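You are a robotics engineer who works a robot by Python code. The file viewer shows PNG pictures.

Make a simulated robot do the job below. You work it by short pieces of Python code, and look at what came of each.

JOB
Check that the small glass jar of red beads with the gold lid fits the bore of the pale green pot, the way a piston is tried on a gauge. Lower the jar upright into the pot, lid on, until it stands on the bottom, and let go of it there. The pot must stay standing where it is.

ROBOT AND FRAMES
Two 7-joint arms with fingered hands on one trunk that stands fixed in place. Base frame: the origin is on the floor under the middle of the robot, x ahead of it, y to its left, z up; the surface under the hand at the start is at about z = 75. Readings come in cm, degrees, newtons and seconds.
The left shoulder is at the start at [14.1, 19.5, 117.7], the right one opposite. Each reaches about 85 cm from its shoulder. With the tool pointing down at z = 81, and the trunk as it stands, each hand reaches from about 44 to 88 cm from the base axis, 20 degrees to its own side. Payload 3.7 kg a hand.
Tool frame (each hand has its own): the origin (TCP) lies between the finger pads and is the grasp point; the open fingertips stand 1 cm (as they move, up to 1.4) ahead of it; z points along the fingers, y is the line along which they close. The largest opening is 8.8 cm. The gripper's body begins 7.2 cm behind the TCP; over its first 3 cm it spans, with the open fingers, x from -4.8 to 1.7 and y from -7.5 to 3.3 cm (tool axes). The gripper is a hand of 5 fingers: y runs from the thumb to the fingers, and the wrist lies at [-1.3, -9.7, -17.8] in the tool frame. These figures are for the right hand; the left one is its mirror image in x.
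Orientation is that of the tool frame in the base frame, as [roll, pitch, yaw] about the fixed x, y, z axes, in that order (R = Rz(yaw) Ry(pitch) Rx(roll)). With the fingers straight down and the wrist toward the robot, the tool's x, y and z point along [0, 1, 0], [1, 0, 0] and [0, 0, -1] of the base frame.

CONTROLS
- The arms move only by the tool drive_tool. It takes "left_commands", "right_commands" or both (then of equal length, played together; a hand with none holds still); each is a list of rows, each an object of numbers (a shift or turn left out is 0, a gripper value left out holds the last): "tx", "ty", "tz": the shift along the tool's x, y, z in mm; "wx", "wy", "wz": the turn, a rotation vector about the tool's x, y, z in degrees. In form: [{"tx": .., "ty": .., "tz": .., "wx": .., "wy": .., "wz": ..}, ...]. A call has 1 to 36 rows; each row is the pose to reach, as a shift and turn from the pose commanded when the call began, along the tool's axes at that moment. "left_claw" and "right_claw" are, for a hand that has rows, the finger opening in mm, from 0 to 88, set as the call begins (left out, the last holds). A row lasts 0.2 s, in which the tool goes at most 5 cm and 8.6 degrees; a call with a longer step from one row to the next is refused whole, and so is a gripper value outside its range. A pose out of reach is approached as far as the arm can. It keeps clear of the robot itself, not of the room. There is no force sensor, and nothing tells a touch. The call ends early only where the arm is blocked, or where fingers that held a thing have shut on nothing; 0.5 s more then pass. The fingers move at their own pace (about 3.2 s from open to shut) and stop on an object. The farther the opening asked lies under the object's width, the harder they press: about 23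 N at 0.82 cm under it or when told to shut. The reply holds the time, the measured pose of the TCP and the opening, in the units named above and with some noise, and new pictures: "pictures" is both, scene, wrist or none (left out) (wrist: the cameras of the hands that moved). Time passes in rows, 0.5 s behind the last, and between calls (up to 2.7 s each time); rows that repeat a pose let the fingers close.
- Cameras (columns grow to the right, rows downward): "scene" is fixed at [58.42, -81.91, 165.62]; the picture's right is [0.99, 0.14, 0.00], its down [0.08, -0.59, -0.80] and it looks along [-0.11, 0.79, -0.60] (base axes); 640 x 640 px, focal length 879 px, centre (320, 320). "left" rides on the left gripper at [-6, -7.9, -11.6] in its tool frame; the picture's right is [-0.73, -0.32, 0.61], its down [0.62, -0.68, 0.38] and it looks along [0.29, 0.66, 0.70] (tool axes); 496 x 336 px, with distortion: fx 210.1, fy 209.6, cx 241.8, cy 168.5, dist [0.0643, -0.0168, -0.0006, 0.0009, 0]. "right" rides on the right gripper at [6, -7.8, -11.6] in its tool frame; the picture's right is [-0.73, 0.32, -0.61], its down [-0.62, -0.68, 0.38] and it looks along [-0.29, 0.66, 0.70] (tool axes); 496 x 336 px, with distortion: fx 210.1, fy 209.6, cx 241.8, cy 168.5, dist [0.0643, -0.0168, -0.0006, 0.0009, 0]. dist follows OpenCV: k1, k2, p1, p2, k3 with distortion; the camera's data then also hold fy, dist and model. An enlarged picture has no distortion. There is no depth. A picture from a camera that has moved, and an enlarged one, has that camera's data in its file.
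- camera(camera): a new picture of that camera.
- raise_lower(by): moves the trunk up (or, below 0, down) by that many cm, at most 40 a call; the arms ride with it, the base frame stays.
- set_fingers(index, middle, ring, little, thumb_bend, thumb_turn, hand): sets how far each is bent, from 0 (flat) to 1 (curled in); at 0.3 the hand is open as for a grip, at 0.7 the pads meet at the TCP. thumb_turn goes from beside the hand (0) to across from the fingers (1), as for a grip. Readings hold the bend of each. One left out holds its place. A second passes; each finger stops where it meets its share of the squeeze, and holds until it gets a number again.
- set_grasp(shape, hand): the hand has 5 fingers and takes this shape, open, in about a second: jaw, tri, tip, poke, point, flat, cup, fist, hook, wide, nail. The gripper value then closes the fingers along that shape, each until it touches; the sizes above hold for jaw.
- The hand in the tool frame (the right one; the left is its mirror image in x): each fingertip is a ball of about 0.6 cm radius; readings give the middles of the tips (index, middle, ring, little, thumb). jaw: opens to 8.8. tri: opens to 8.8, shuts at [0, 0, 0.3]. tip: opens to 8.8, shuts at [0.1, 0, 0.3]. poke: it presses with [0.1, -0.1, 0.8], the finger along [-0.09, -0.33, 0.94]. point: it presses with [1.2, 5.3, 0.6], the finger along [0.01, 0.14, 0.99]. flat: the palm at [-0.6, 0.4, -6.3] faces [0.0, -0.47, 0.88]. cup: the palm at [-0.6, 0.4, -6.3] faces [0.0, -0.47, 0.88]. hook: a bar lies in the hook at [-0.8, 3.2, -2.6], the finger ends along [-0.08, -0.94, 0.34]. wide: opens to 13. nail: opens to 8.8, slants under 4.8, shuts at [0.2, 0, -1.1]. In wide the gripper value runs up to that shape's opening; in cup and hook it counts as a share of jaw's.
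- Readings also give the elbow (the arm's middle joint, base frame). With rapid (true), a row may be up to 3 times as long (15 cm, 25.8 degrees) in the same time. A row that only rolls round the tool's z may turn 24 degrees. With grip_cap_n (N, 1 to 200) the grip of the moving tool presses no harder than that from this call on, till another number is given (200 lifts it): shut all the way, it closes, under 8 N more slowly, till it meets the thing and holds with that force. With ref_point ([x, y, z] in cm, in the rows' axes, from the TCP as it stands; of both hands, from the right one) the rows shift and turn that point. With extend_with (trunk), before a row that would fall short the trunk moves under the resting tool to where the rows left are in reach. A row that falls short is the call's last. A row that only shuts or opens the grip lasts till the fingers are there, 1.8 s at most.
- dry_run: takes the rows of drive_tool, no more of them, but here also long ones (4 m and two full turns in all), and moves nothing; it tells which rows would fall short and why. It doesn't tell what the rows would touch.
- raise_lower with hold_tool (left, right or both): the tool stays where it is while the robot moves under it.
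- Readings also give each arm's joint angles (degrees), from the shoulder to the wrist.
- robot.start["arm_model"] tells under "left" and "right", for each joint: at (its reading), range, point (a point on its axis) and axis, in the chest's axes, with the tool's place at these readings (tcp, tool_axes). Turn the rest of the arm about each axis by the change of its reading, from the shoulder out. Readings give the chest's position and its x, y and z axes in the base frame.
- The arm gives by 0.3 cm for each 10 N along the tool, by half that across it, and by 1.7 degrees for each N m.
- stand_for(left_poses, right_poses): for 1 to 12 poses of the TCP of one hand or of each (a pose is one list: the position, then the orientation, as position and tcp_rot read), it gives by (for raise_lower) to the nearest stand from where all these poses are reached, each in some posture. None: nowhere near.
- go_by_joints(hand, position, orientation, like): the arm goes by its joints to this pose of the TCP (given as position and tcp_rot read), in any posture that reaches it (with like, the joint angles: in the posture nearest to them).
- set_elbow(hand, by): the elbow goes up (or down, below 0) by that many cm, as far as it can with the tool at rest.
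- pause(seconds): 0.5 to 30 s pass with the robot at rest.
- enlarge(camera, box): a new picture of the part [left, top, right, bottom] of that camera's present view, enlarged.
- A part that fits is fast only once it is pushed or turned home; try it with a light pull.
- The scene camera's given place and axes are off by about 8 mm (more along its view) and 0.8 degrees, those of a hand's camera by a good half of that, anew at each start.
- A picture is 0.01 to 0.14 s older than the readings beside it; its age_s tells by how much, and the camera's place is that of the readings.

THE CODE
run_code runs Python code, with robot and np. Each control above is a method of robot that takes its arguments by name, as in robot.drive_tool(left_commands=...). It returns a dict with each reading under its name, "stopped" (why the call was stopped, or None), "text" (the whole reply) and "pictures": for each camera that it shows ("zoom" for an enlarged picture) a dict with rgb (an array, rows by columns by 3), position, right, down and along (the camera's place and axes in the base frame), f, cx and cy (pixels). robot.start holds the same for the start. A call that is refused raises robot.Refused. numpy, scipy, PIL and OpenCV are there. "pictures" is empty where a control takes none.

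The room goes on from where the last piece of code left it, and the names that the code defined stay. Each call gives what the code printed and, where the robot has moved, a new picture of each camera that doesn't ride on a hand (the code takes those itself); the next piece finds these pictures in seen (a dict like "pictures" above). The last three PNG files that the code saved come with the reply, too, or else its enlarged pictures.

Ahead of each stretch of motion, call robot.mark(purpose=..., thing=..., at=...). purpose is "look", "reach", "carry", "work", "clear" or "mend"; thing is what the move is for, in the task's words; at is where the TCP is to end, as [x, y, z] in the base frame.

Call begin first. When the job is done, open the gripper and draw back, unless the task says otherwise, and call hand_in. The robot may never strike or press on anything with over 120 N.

Request:
begin()

```text
The code runs in /workdir/runs/start0.
time_s: 0.0
left_position: [51.16, 30.94, 110.72]
left_tcp_rot: [180.0, 0.0, 90.0]
left_opening: 8.78
left_shape: jaw
left_bend: [0.3, 0.3, 0.3, 0.3, 0.3, 0.97]
left_fingertips: [[-0.46, 4.96, 0.2], [0.87, 5.03, 0.29], [2.32, 5.03, 0.0], [3.62, 4.78, -1.57], [-0.01, -4.98, 0.07]]
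left_joint angles: [56.4, 57.7, -0.9, 131.1, 65.1, -111.2, 37.1]
left_elbow: [27.69, 47.62, 105.56]
right_position: [53.4, -23.1, 106.68]
right_tcp_rot: [-180.0, 0.1, 90.0]
right_opening: 8.77
right_shape: jaw
right_bend: [0.3, 0.3, 0.3, 0.3, 0.3, 0.97]
right_fingertips: [[0.48, 4.94, 0.19], [-0.89, 5.11, 0.29], [-2.4, 4.95, -0.09], [-3.61, 4.74, -1.61], [-0.02, -4.97, 0.13]]
right_joint angles: [73.1, 60.5, -34.4, 133.7, -119.3, 99.9, -125.4]
right_elbow: [30.36, -47.54, 109.41]
trunk travel left (down, up): [-19.8, 21.8]
chest position: [12.13, -0.02, 118.21]
chest axes: [[0.9517, -0.0002, -0.307], [0.0002, 1.0, 0.0], [0.307, -0.0001, 0.9517]]
at 0 s; pictures: scene
```

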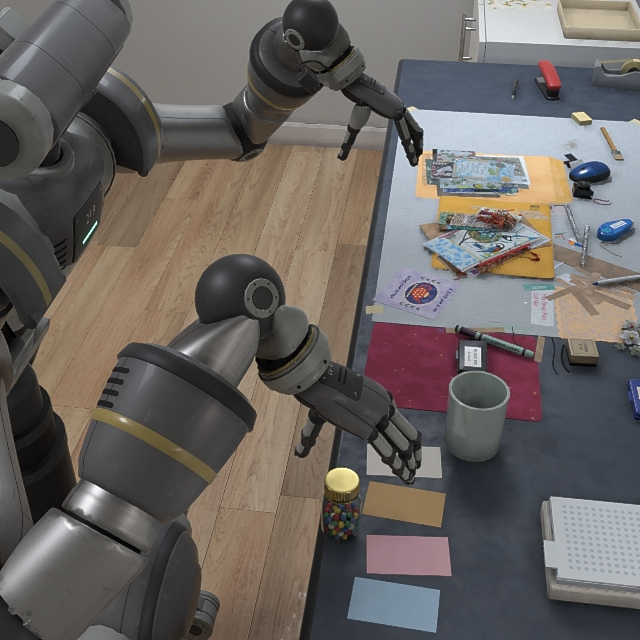

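```python
from PIL import Image
import json
print(robot.start.keys())
print(robot.start['arm_model'])
def save(p,name,scale=1):
    im=Image.fromarray(np.asarray(p['rgb']).astype(np.uint8))
    if scale!=1: im=im.resize((int(im.width*scale),int(im.height*scale)),Image.LANCZOS)
    im.save(name)
def meta(p): return {k:v for k,v in p.items() if k!='rgb'}
S0=robot.start['pictures']['scene']; print(meta(S0))
z=robot.enlarge(camera='scene',box=[300,350,540,590])
print(z['text'])
save(z['pictures']['zoom'],'z1.png'); print(meta(z['pictures']['zoom']))
r=robot.camera(camera='right'); R0=r['pictures']['right']; save(R0,'r0.png',2); print(meta(R0))
r=robot.camera(camera='left'); L0=r['pictures']['left']; save(L0,'l0.png',2); print(meta(L0))
```

```text
dict_keys(['stopped', 'text', 'time_s', 'left_position', 'left_tcp_rot', 'left_opening', 'left_shape', 'left_bend', 'left_fingertips', 'left_joint angles', 'left_elbow', 'right_position', 'right_tcp_rot', 'right_opening', 'right_shape', 'right_bend', 'right_fingertips', 'right_joint angles', 'right_elbow', 'trunk travel left (down, up)', 'chest position', 'chest axes', 'pictures', 'arm_model'])
{'left': {'at': [56.39, 57.75, -0.86, 131.15, 65.1, -111.18, 37.09], 'range': [[-66.0, 170.0], [-23.0, 147.0], [-147.0, 147.0], [2.0, 144.0], [-164.0, 164.0], [-115.0, 115.0], [-172.0, 172.0]], 'point': [[2.0, 12.5, 0.0], [2.0, 19.5, 0.0], [6.44, 27.94, -2.95], [18.48, 47.62, -7.35], [21.9, 43.99, 1.63], [24.66, 32.24, 18.68], [29.16, 32.24, 15.52]], 'axis': [[0.0, -1.0, 0.0], [0.5535, 0.0, 0.8328], [-0.4444, -0.8457, 0.2954], [0.696, -0.5336, -0.4806], [-0.1323, 0.5625, -0.8161], [-0.3471, -0.7975, -0.4934], [-0.818, 0.0001, 0.5753]], 'slides': [False, False, False, False, False, False, False], 'tcp': [39.34, 30.98, 4.73], 'tool_axes': [[0.0001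, 1.0, 0.0001], [0.9517, -0.0002, 0.307], [0.307, 0.0, -0.9517]]}, 'right': {'at': [73.09, 60.51, -34.42, 133.71, -119.35, 99.9, -125.42], 'range': [[-66.0, 170.0], [-23.0, 147.0], [-147.0, 147.0], [2.0, 144.0], [-164.0, 164.0], [-115.0, 115.0], [-172.0, 172.0]], 'point': [[2.0, -12.5, 0.0], [2.0, -19.5, 0.0], [6.7, -28.19, -1.43], [19.81, -47.63, -2.83], [24.15, -41.05, 3.77], [28.08, -24.29, 15.59], [32.58, -24.29, 12.43]], 'axis': [[0.0, -1.0, 0.0], [-0.2908, 0.0, -0.9568], [0.4711, -0.8704, -0.1432], [-0.5226, -0.4062, 0.7496], [0.1881, 0.8026, 0.566], [-0.4687, 0.5798, -0.6664], [0.8179, -0.0001, -0.5754]], 'slides': [False, False, False, False, False, False, False], 'tcp': [42.76, -23.03, 1.64], 'tool_axes': [[0.0003, 1.0, 0.0002], [0.9517, -0.0003, 0.3069], [0.3069, 0.0001, -0.9517]]}}
{'position': array([ 58.42, -81.91, 165.62]), 'right': array([0.9903, 0.1389, 0.    ]), 'down': array([ 0.0831, -0.5922, -0.8015]), 'along': array([-0.1114,  0.7937, -0.598 ]), 'f': 879.2, 'cx': 320.0, 'cy': 320.0, 'age_s': 0.093}
2.67 times; it has an f, cx and cy of its own
{'position': array([ 58.42, -81.91, 165.62]), 'right': array([0.9903, 0.1389, 0.    ]), 'down': array([ 0.0831, -0.5922, -0.8015]), 'along': array([-0.1114,  0.7937, -0.598 ]), 'f': 2344.5, 'cx': 53.3, 'cy': -80.0, 'age_s': 0.093}
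{'position': array([ 45.48, -16.94, 118.3 ]), 'right': array([ 0.3232, -0.7263,  0.6066]), 'down': array([-0.6809, -0.6237, -0.3839]), 'along': array([ 0.6571, -0.289 , -0.6962]), 'f': 210.1, 'cx': 241.8, 'cy': 168.5, 'fy': 209.6, 'dist': array([ 0.0643, -0.0168, -0.0006,  0.0009,  0.    ]), 'model': 'radial', 'age_s': 0.097}
{'position': array([ 43.14,  24.89, 122.31]), 'right': array([-0.3242, -0.7252, -0.6074]), 'down': array([-0.6809,  0.6247, -0.3824]), 'along': array([ 0.6567,  0.2896, -0.6963]), 'f': 210.1, 'cx': 241.8, 'cy': 168.5, 'fy': 209.6, 'dist': array([ 0.0643, -0.0168, -0.0006,  0.0009,  0.    ]), 'model': 'radial', 'age_s': 0.102}
at 0 s; pictures: z1.png, r0.png, l0.png
```

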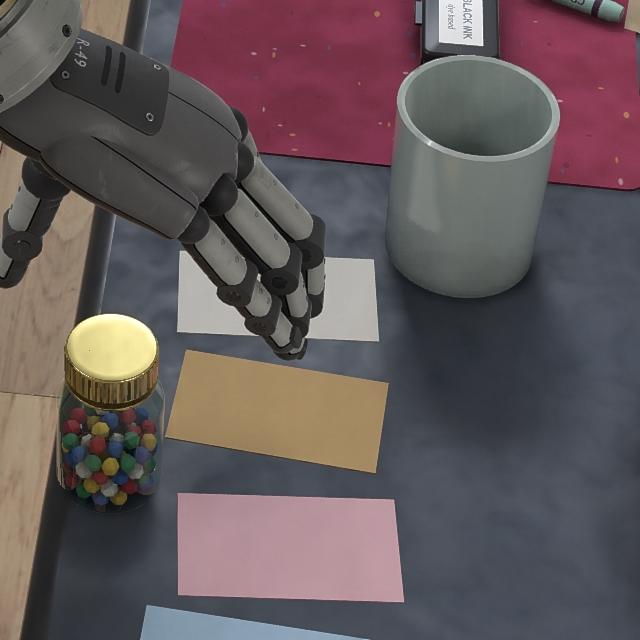

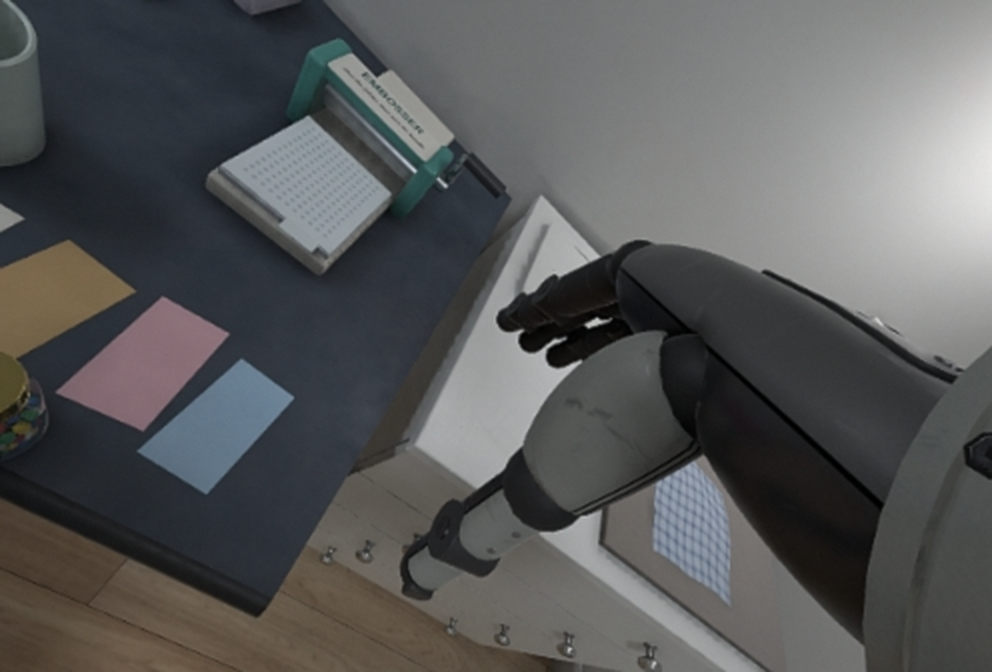

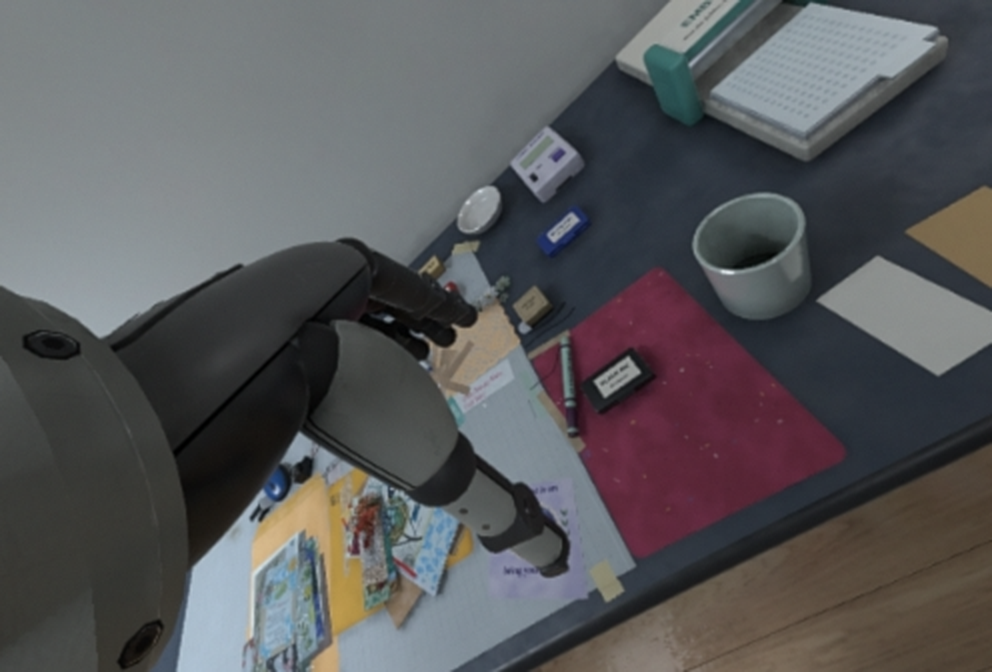

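```python
z=robot.enlarge(camera='left',box=[180,80,310,200]); save(z['pictures']['zoom'],'z1.png'); print(z['text'])
z=robot.enlarge(camera='scene',box=[290,455,390,555]); ZJ=z['pictures']['zoom']; save(ZJ,'z2.png'); print(meta(ZJ))
z=robot.enlarge(camera='scene',box=[423,362,533,472]); ZP=z['pictures']['zoom']; save(ZP,'z3.png'); print(meta(ZP))
```

```text
2.77 times; it has an f, cx and cy of its own
{'position': array([ 58.42, -81.91, 165.62]), 'right': array([0.9903, 0.1389, 0.    ]), 'down': array([ 0.0831, -0.5922, -0.8015]), 'along': array([-0.1114,  0.7937, -0.598 ]), 'f': 5626.8, 'cx': 192.0, 'cy': -864.0, 'age_s': 0.093}
{'position': array([ 58.42, -81.91, 165.62]), 'right': array([0.9903, 0.1389, 0.    ]), 'down': array([ 0.0831, -0.5922, -0.8015]), 'along': array([-0.1114,  0.7937, -0.598 ]), 'f': 5115.3, 'cx': -599.3, 'cy': -244.4, 'age_s': 0.093}
at 0 s; pictures: z1.png, z2.png, z3.png
```

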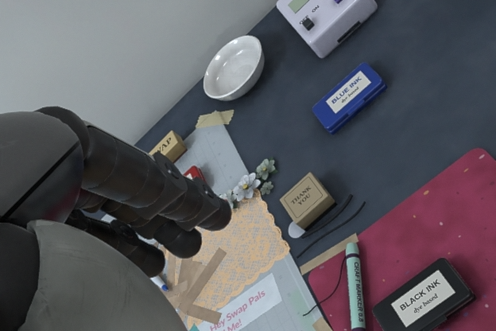

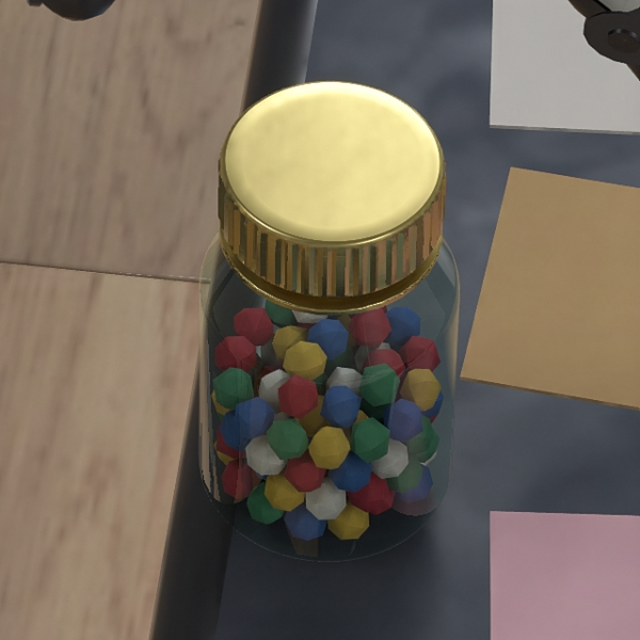

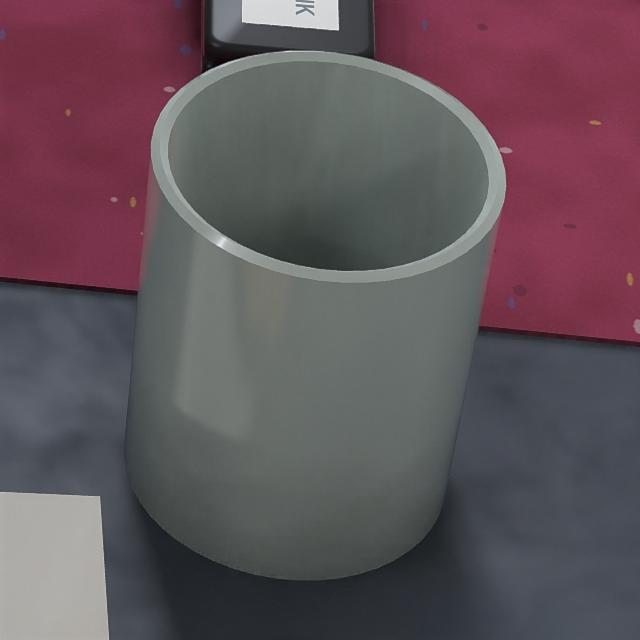

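```python
z=robot.enlarge(camera='left',box=[320,85,440,170]); LP=z['pictures']['zoom']; save(LP,'z1.png',2); print(meta(LP))
z=robot.enlarge(camera='right',box=[0,160,120,245]); RJ=z['pictures']['zoom']; save(RJ,'z2.png',2); print(meta(RJ))
z=robot.enlarge(camera='right',box=[0,0,160,130]); RP=z['pictures']['zoom']; save(RP,'z3.png',2); print(meta(RP))
print(LP['rgb'].shape,RJ['rgb'].shape,RP['rgb'].shape)
```

```text
{'position': array([ 43.14,  24.89, 122.31]), 'right': array([-0.3242, -0.7252, -0.6074]), 'down': array([-0.6809,  0.6247, -0.3824]), 'along': array([ 0.6567,  0.2896, -0.6963]), 'f': 829.4, 'cx': -278.5, 'cy': 324.4, 'age_s': 0.102}
{'position': array([ 45.48, -16.94, 118.3 ]), 'right': array([ 0.3232, -0.7263,  0.6066]), 'down': array([-0.6809, -0.6237, -0.3839]), 'along': array([ 0.6571, -0.289 , -0.6962]), 'f': 834.1, 'cx': 941.1, 'cy': 33.0, 'age_s': 0.097}
{'position': array([ 45.48, -16.94, 118.3 ]), 'right': array([ 0.3232, -0.7263,  0.6066]), 'down': array([-0.6809, -0.6237, -0.3839]), 'along': array([ 0.6571, -0.289 , -0.6962]), 'f': 551.8, 'cx': 645.5, 'cy': 426.6, 'age_s': 0.097}
(331, 496, 3) (331, 496, 3) (331, 496, 3)
at 0 s; pictures: z1.png, z2.png, z3.png
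```

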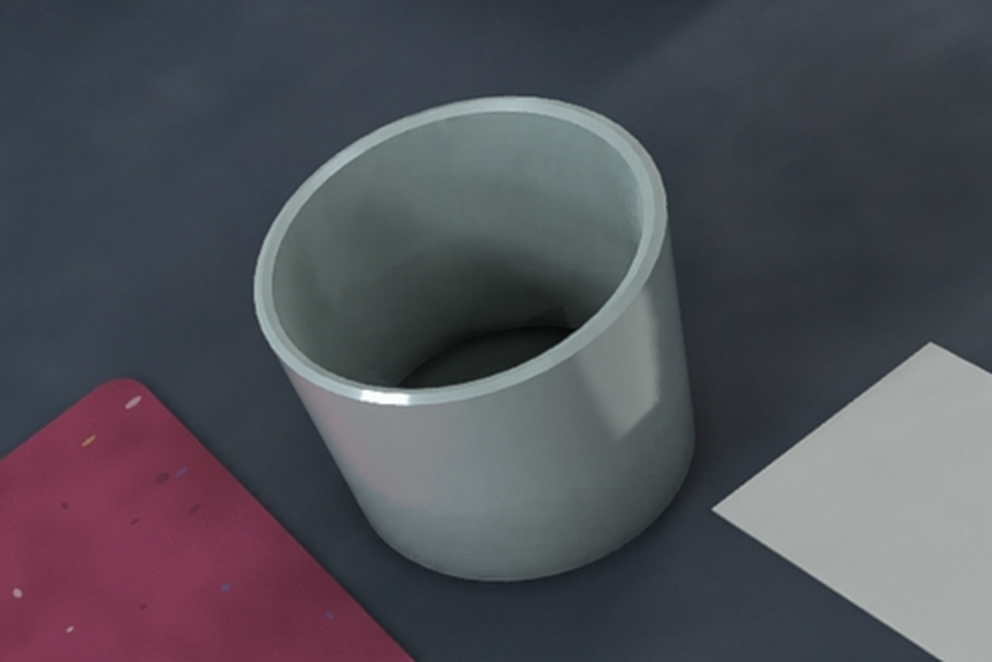

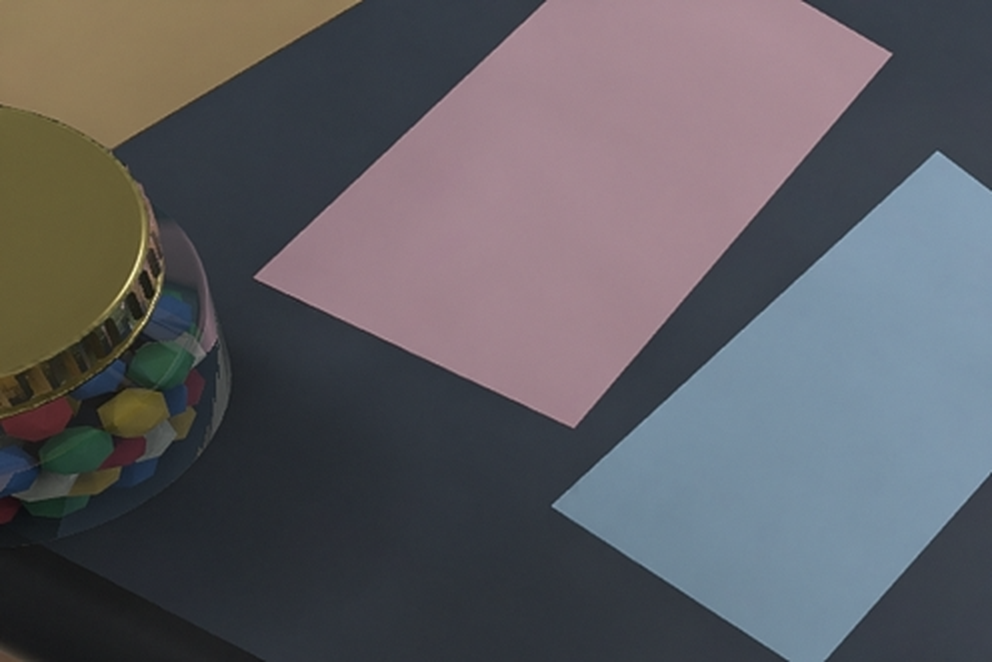

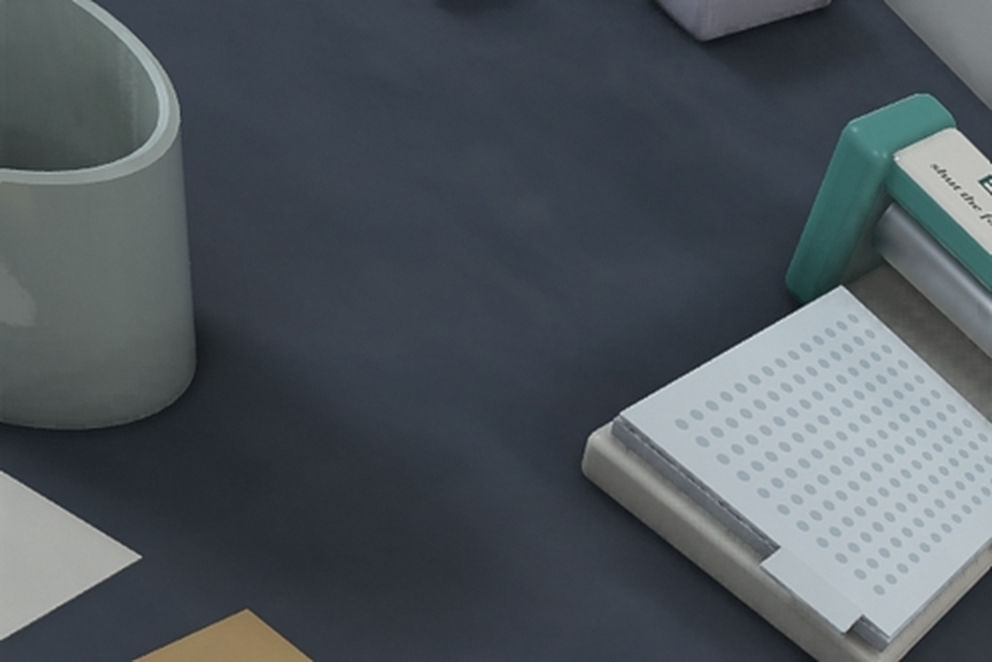

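```python
import cv2
from scipy.optimize import least_squares
from scipy.spatial.transform import Rotation as Rot
def camR(p): return np.array([p['right'],p['down'],p['along']]).T
def ray(p,uv):
    uv=np.atleast_2d(np.array(uv,float))
    if 'dist' in p and p.get('dist') is not None:
        K=np.array([[p['f'],0,p['cx']],[0,p.get('fy',p['f']),p['cy']],[0,0,1]])
        n=cv2.undistortPoints(uv.reshape(-1,1,2),K,np.array(p['dist'])).reshape(-1,2)
    else:
        n=(uv-[p['cx'],p['cy']])/p['f']
    d=np.c_[n,np.ones(len(n))]@camR(p).T
    return d/np.linalg.norm(d,axis=1,keepdims=True)
def onz(p,uv,z):
    d=ray(p,uv); o=np.array(p['position'])
    return o+d*((z-o[2])/d[:,2])[:,None]
def proj(p,X):
    X=np.atleast_2d(np.array(X,float)); c=(X-p['position'])@camR(p)
    n=c[:,:2]/c[:,2:]
    if 'dist' in p and p.get('dist') is not None:
        k1,k2,p1,p2,k3=p['dist']; x,y=n.T; r2=x*x+y*y; s=1+k1*r2+k2*r2**2+k3*r2**3
        n=np.c_[x*s+2*p1*x*y+p2*(r2+2*x*x), y*s+p1*(r2+2*y*y)+2*p2*x*y]
    return n*[p['f'],p.get('fy',p['f'])]+[p['cx'],p['cy']]
def tri(*obs):
    A=np.zeros((3,3));b=np.zeros(3);L=[]
    for p,uv in obs:
        d=ray(p,uv)[0];M=np.eye(3)-np.outer(d,d);A+=M;b+=M@p['position'];L.append((M,p['position']))
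    X=np.linalg.solve(A,b)
    return X,[np.linalg.norm(M@(X-o)) for M,o in L]
np.set_printoptions(precision=2,suppress=True)
Z1=robot.enlarge(camera='scene',box=[300,350,540,590])['pictures']['zoom']
print('pink', tri((Z1,(178,493)),(RJ,(254/2,277/2))), tri((Z1,(177,595)),(RJ,(575/2,428/2))),tri((Z1,(404,602)),(RJ,(893/2,54/2))))
print('white', tri((Z1,(375,259)),(LP,(712/2,509/2))), tri((Z1,(379,341)),(LP,(931/2,342/2)),(RP,(142/2,557/2))))
print('rim centre',tri((ZP,(328,166)),(LP,(461/2,251/2))))
print('lid',[onz(ZJ,(332,162),z) for z in (82,83,84,85)])
print('jar bottom front',onz(ZJ,(325,562),75))
print('pot bottom front',onz(ZP,(290,580),75))
```

```text
pink (array([54.02, -5.48, 73.23]), [np.float64(0.08023361972038141), np.float64(0.08023361972038792)]) (array([ 54.56, -11.8 ,  73.5 ]), [np.float64(0.06295831101823726), np.float64(0.06295831101822708)]) (array([ 65.26, -10.82,  73.75]), [np.float64(0.1267122734150079), np.float64(0.12671227341498398)])
white (array([63.08, 11.31, 74.08]), [np.float64(0.023222578578920464), np.float64(0.023222578578935178)]) (array([63.43,  5.46, 74.29]), [np.float64(0.27659083851004984), np.float64(0.16222394525458567), np.float64(0.368968345664625)])
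rim centre (array([67.54, 12.97, 84.09]), [np.float64(0.0987999557242904), np.float64(0.09879995572429823)])
lid [array([[50.37, -4.47, 82.  ]]), array([[50.47, -5.39, 83.  ]]), array([[50.57, -6.32, 84.  ]]), array([[50.66, -7.25, 85.  ]])]
jar bottom front [[50.85 -8.74 75.  ]]
pot bottom front [[67.66  8.12 75.  ]]
at 0 s; pictures: 011_zoom.png
```

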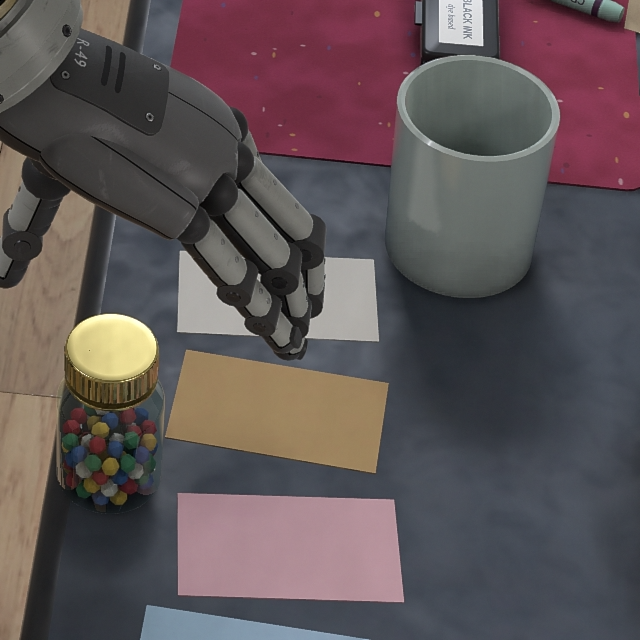

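```python
ZL=robot.enlarge(camera='scene',box=[320,60,440,180])['pictures']['zoom']
ZR=robot.enlarge(camera='scene',box=[280,340,440,500])['pictures']['zoom']
def Rof(rpy): return Rot.from_euler('xyz',rpy,degrees=True).as_matrix()
def tips(r,h): return np.array(r[h+'_position'])+np.array(r[h+'_fingertips'])@Rof(r[h+'_tcp_rot']).T
def overlay(p,pts,name,rad=None,scale=1,lines=()):
    im=np.ascontiguousarray(np.asarray(p['rgb']).astype(np.uint8))
    im=cv2.resize(im,None,fx=scale,fy=scale,interpolation=cv2.INTER_CUBIC)
    for X in pts:
        uv=proj(p,X)[0]*scale; d=(np.array(X)-p['position'])@p['along']
        cv2.circle(im,(int(round(uv[0])),int(round(uv[1]))),int(rad*p['f']/d*scale) if rad else 2,(255,0,0),1)
    for L in lines:
        uv=proj(p,L)*scale
        cv2.polylines(im,[np.round(uv*16).astype(np.int32)],False,(0,255,0),1,cv2.LINE_AA,4)
    Image.fromarray(im).save(name)
overlay(ZL,tips(robot.start,'left'),'z1.png',0.6,1.5)
overlay(ZR,tips(robot.start,'right'),'z2.png',0.6,1.5)
overlay(R0,tips(robot.start,'right'),'z3.png',0.6,2)
```

```text
at 0 s; pictures: z1.png, z2.png, z3.png
```

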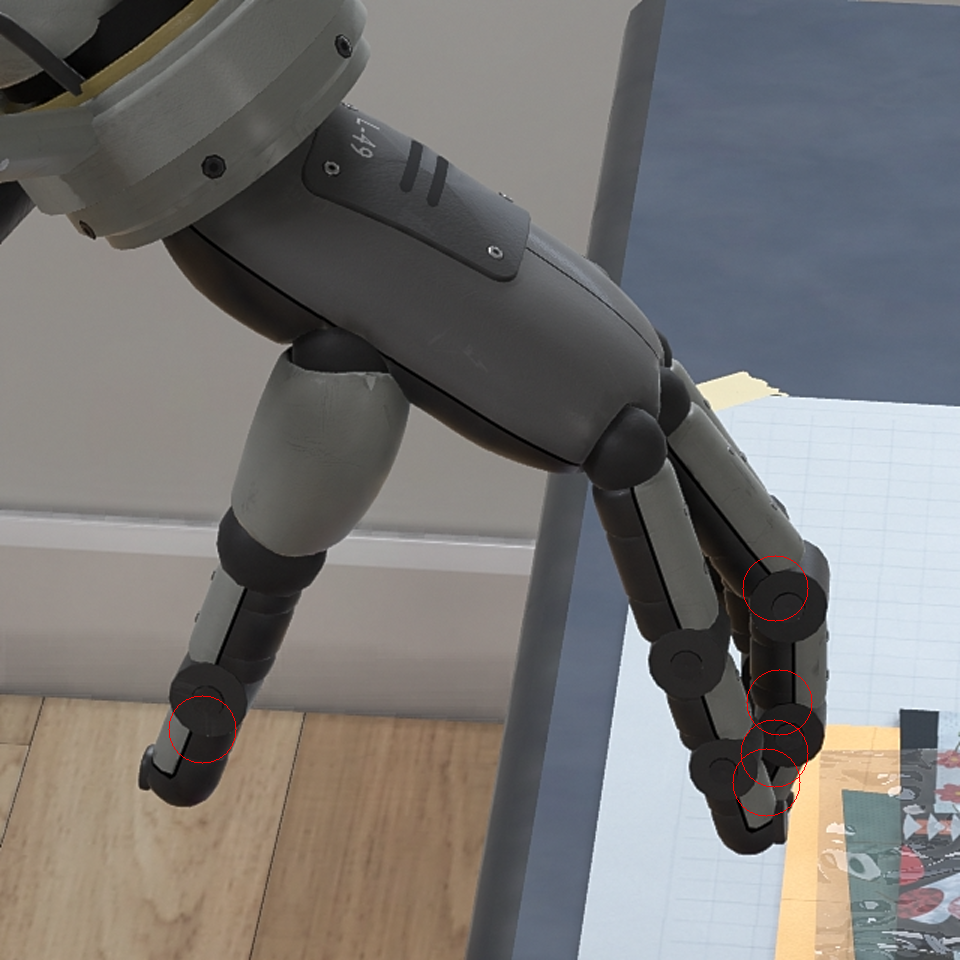

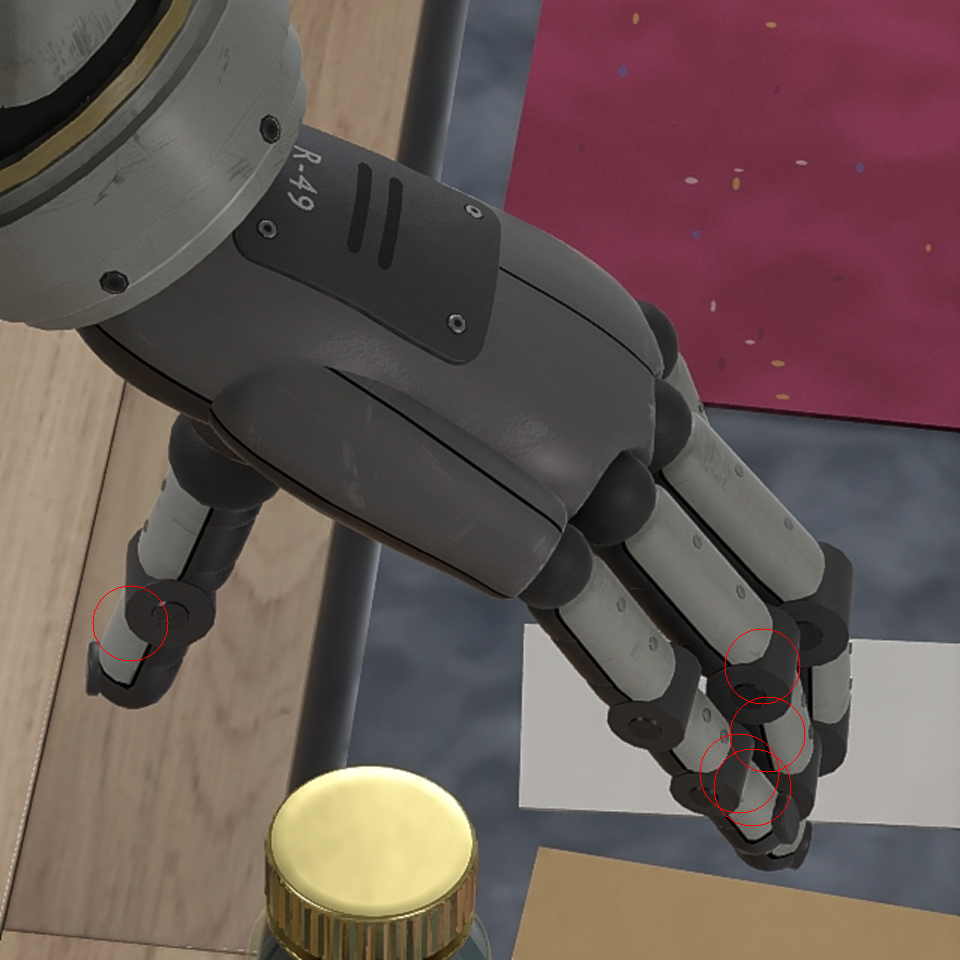

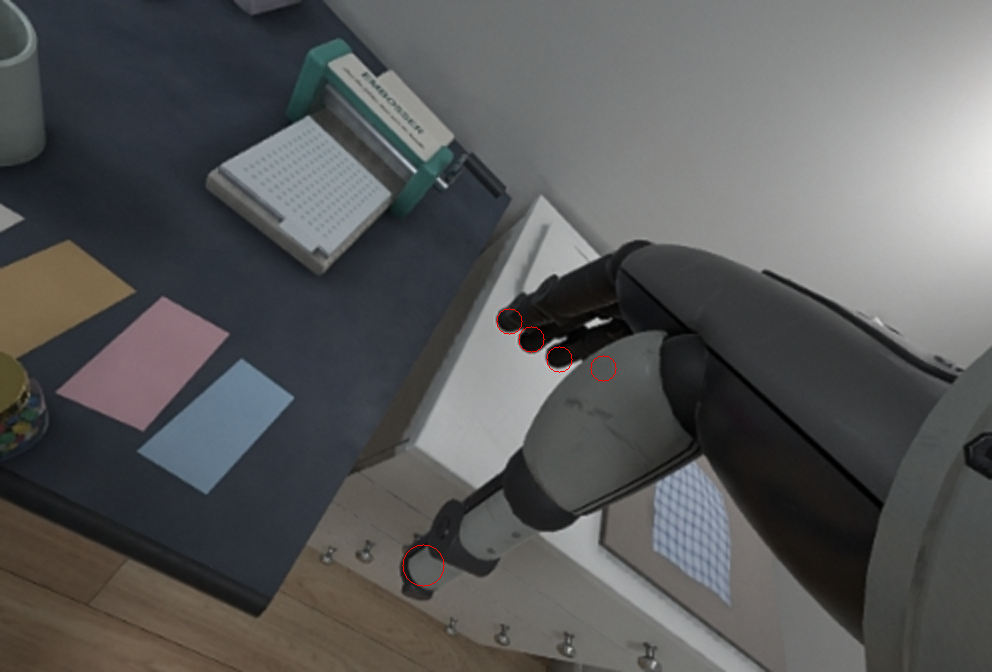

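```python
LA=robot.enlarge(camera='left',box=[376,85,496,200])['pictures']['zoom']; save(LA,'z1.png',2)
LB=robot.enlarge(camera='left',box=[200,160,340,310])['pictures']['zoom']; save(LB,'z2.png',2)
RA=robot.enlarge(camera='right',box=[0,95,170,255])['pictures']['zoom']; save(RA,'z3.png',2)
```

```text
at 0 s; pictures: z1.png, z2.png, z3.png
```

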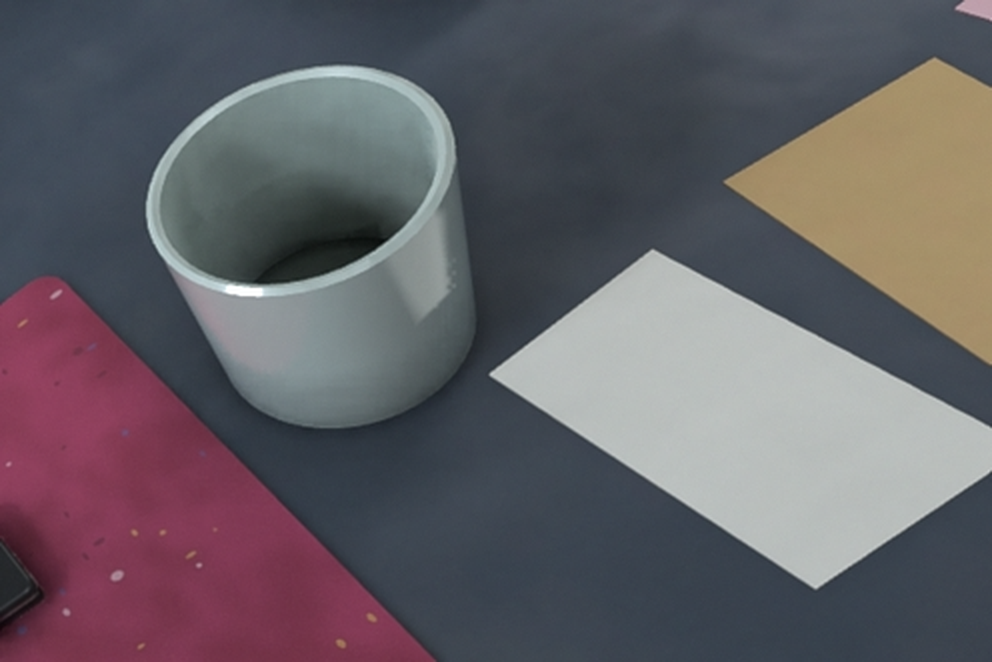

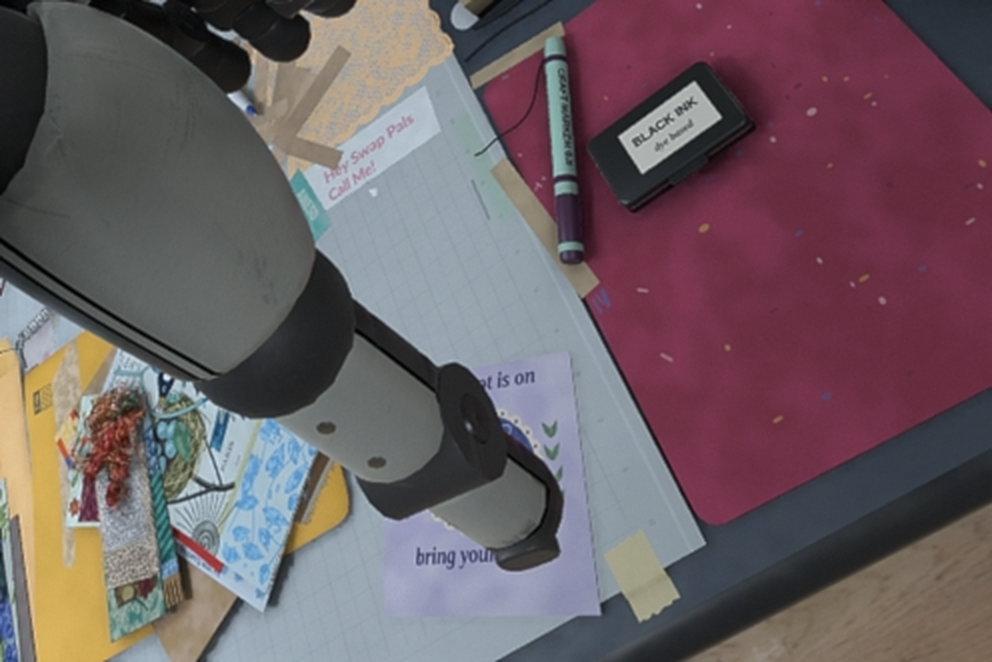

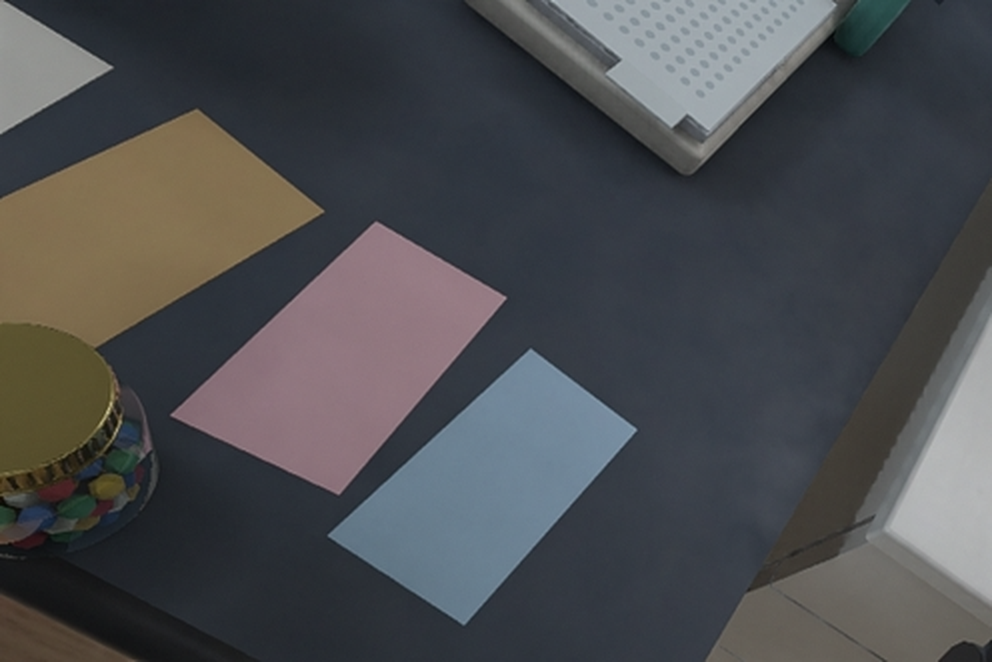

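```python
SA=robot.enlarge(camera='scene',box=[310,435,510,635])['pictures']['zoom']; save(SA,'z1.png',1.5)
SB=robot.enlarge(camera='scene',box=[360,190,570,400])['pictures']['zoom']; save(SB,'z2.png',1.5)
SC=robot.enlarge(camera='scene',box=[490,470,640,620])['pictures']['zoom']; save(SC,'z3.png',1.5)
```

```text
at 0 s; pictures: z1.png, z2.png, z3.png
```

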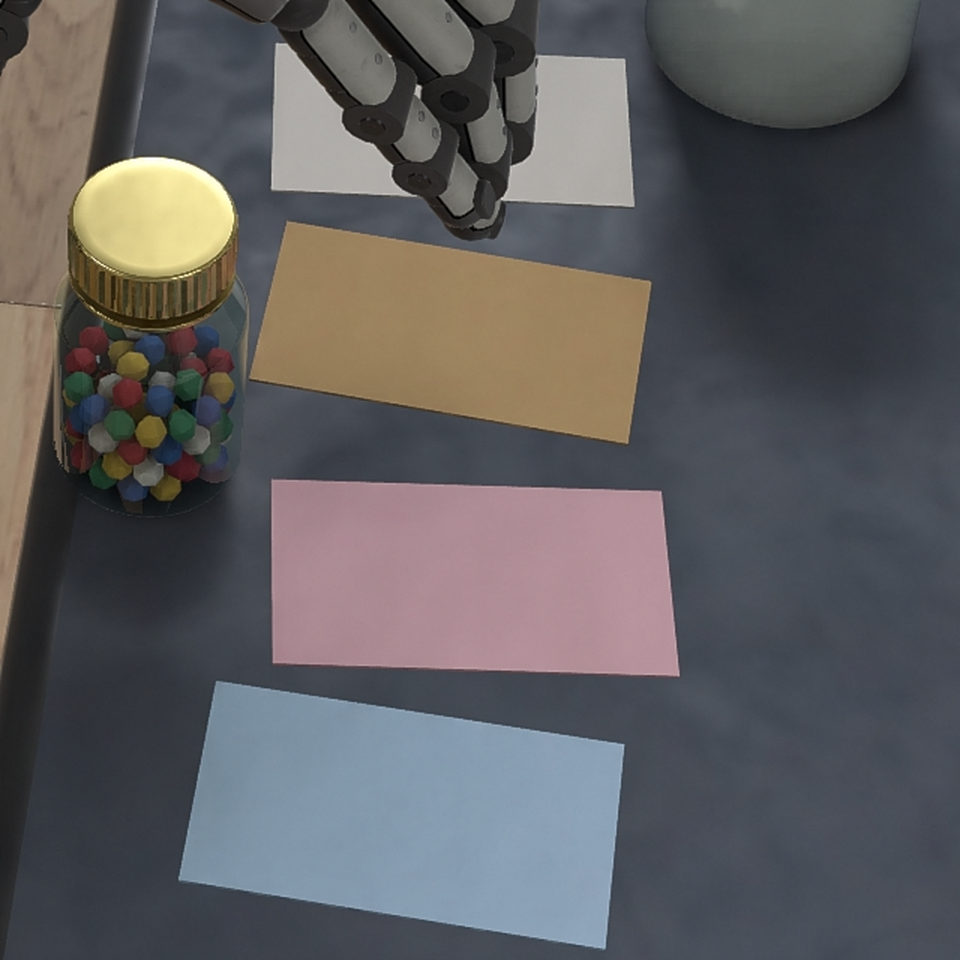

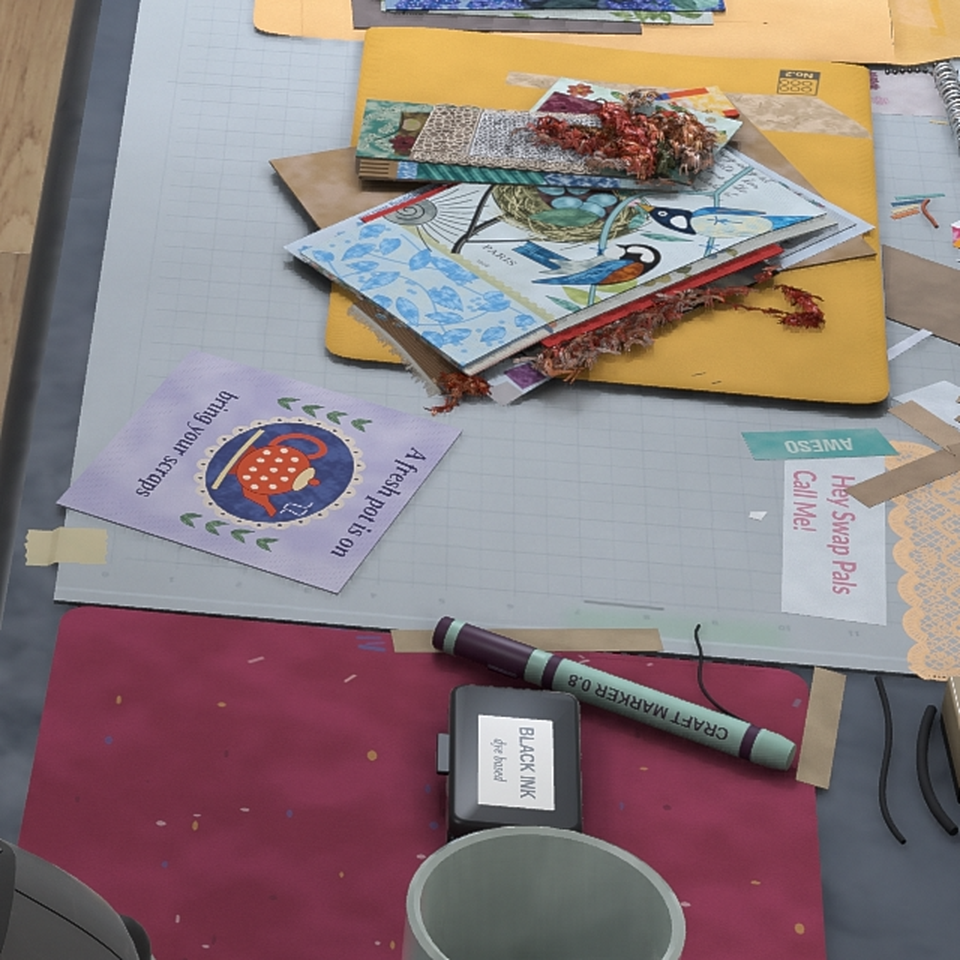

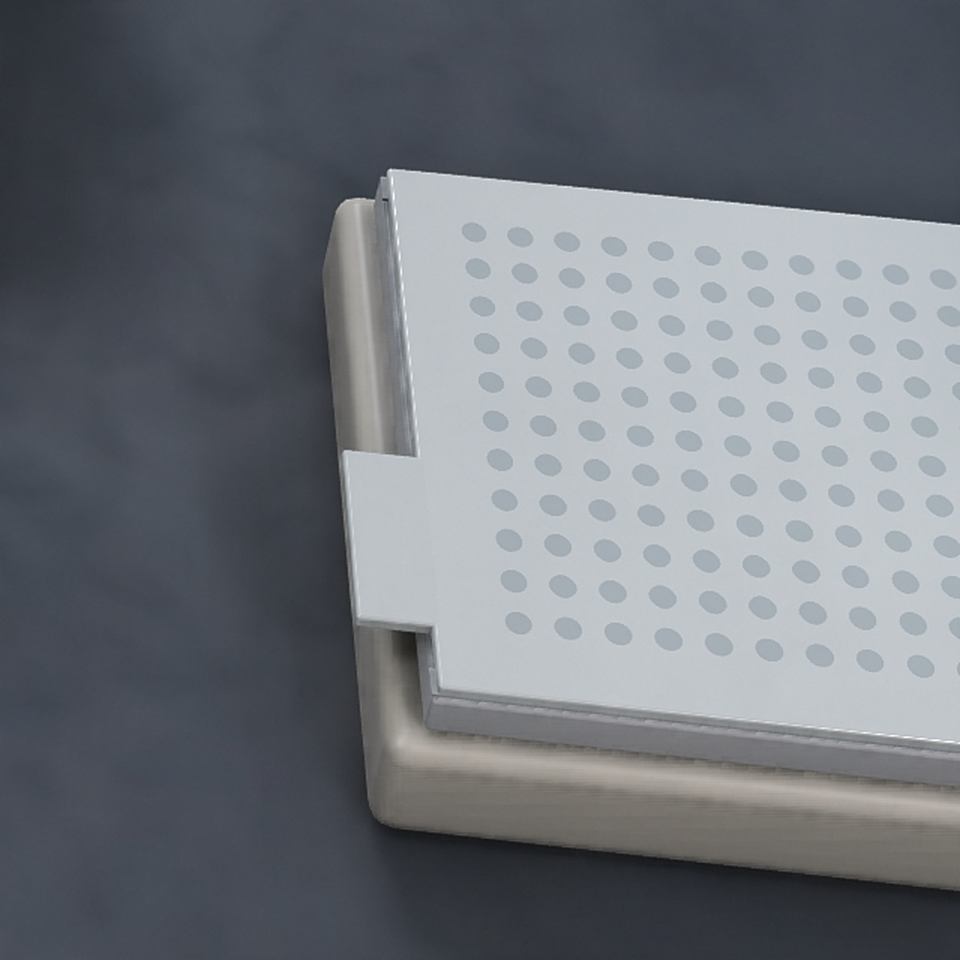

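```python
LC=robot.enlarge(camera='left',box=[350,0,480,90])['pictures']['zoom']; save(LC,'z1.png',2)
RF=robot.enlarge(camera='right',box=[230,125,330,195])['pictures']['zoom']; overlay(RF,tips(robot.start,'right'),'z2.png',0.6,2)
LF=robot.enlarge(camera='left',box=[160,120,260,190])['pictures']['zoom']; overlay(LF,tips(robot.start,'left'),'z3.png',0.6,2)
r=robot.camera(camera='right'); print(r['text']); print(r.keys())
```

```text
taken
dict_keys(['stopped', 'text', 'taken', 'pictures'])
at 0 s; pictures: z1.png, z2.png, z3.png
```

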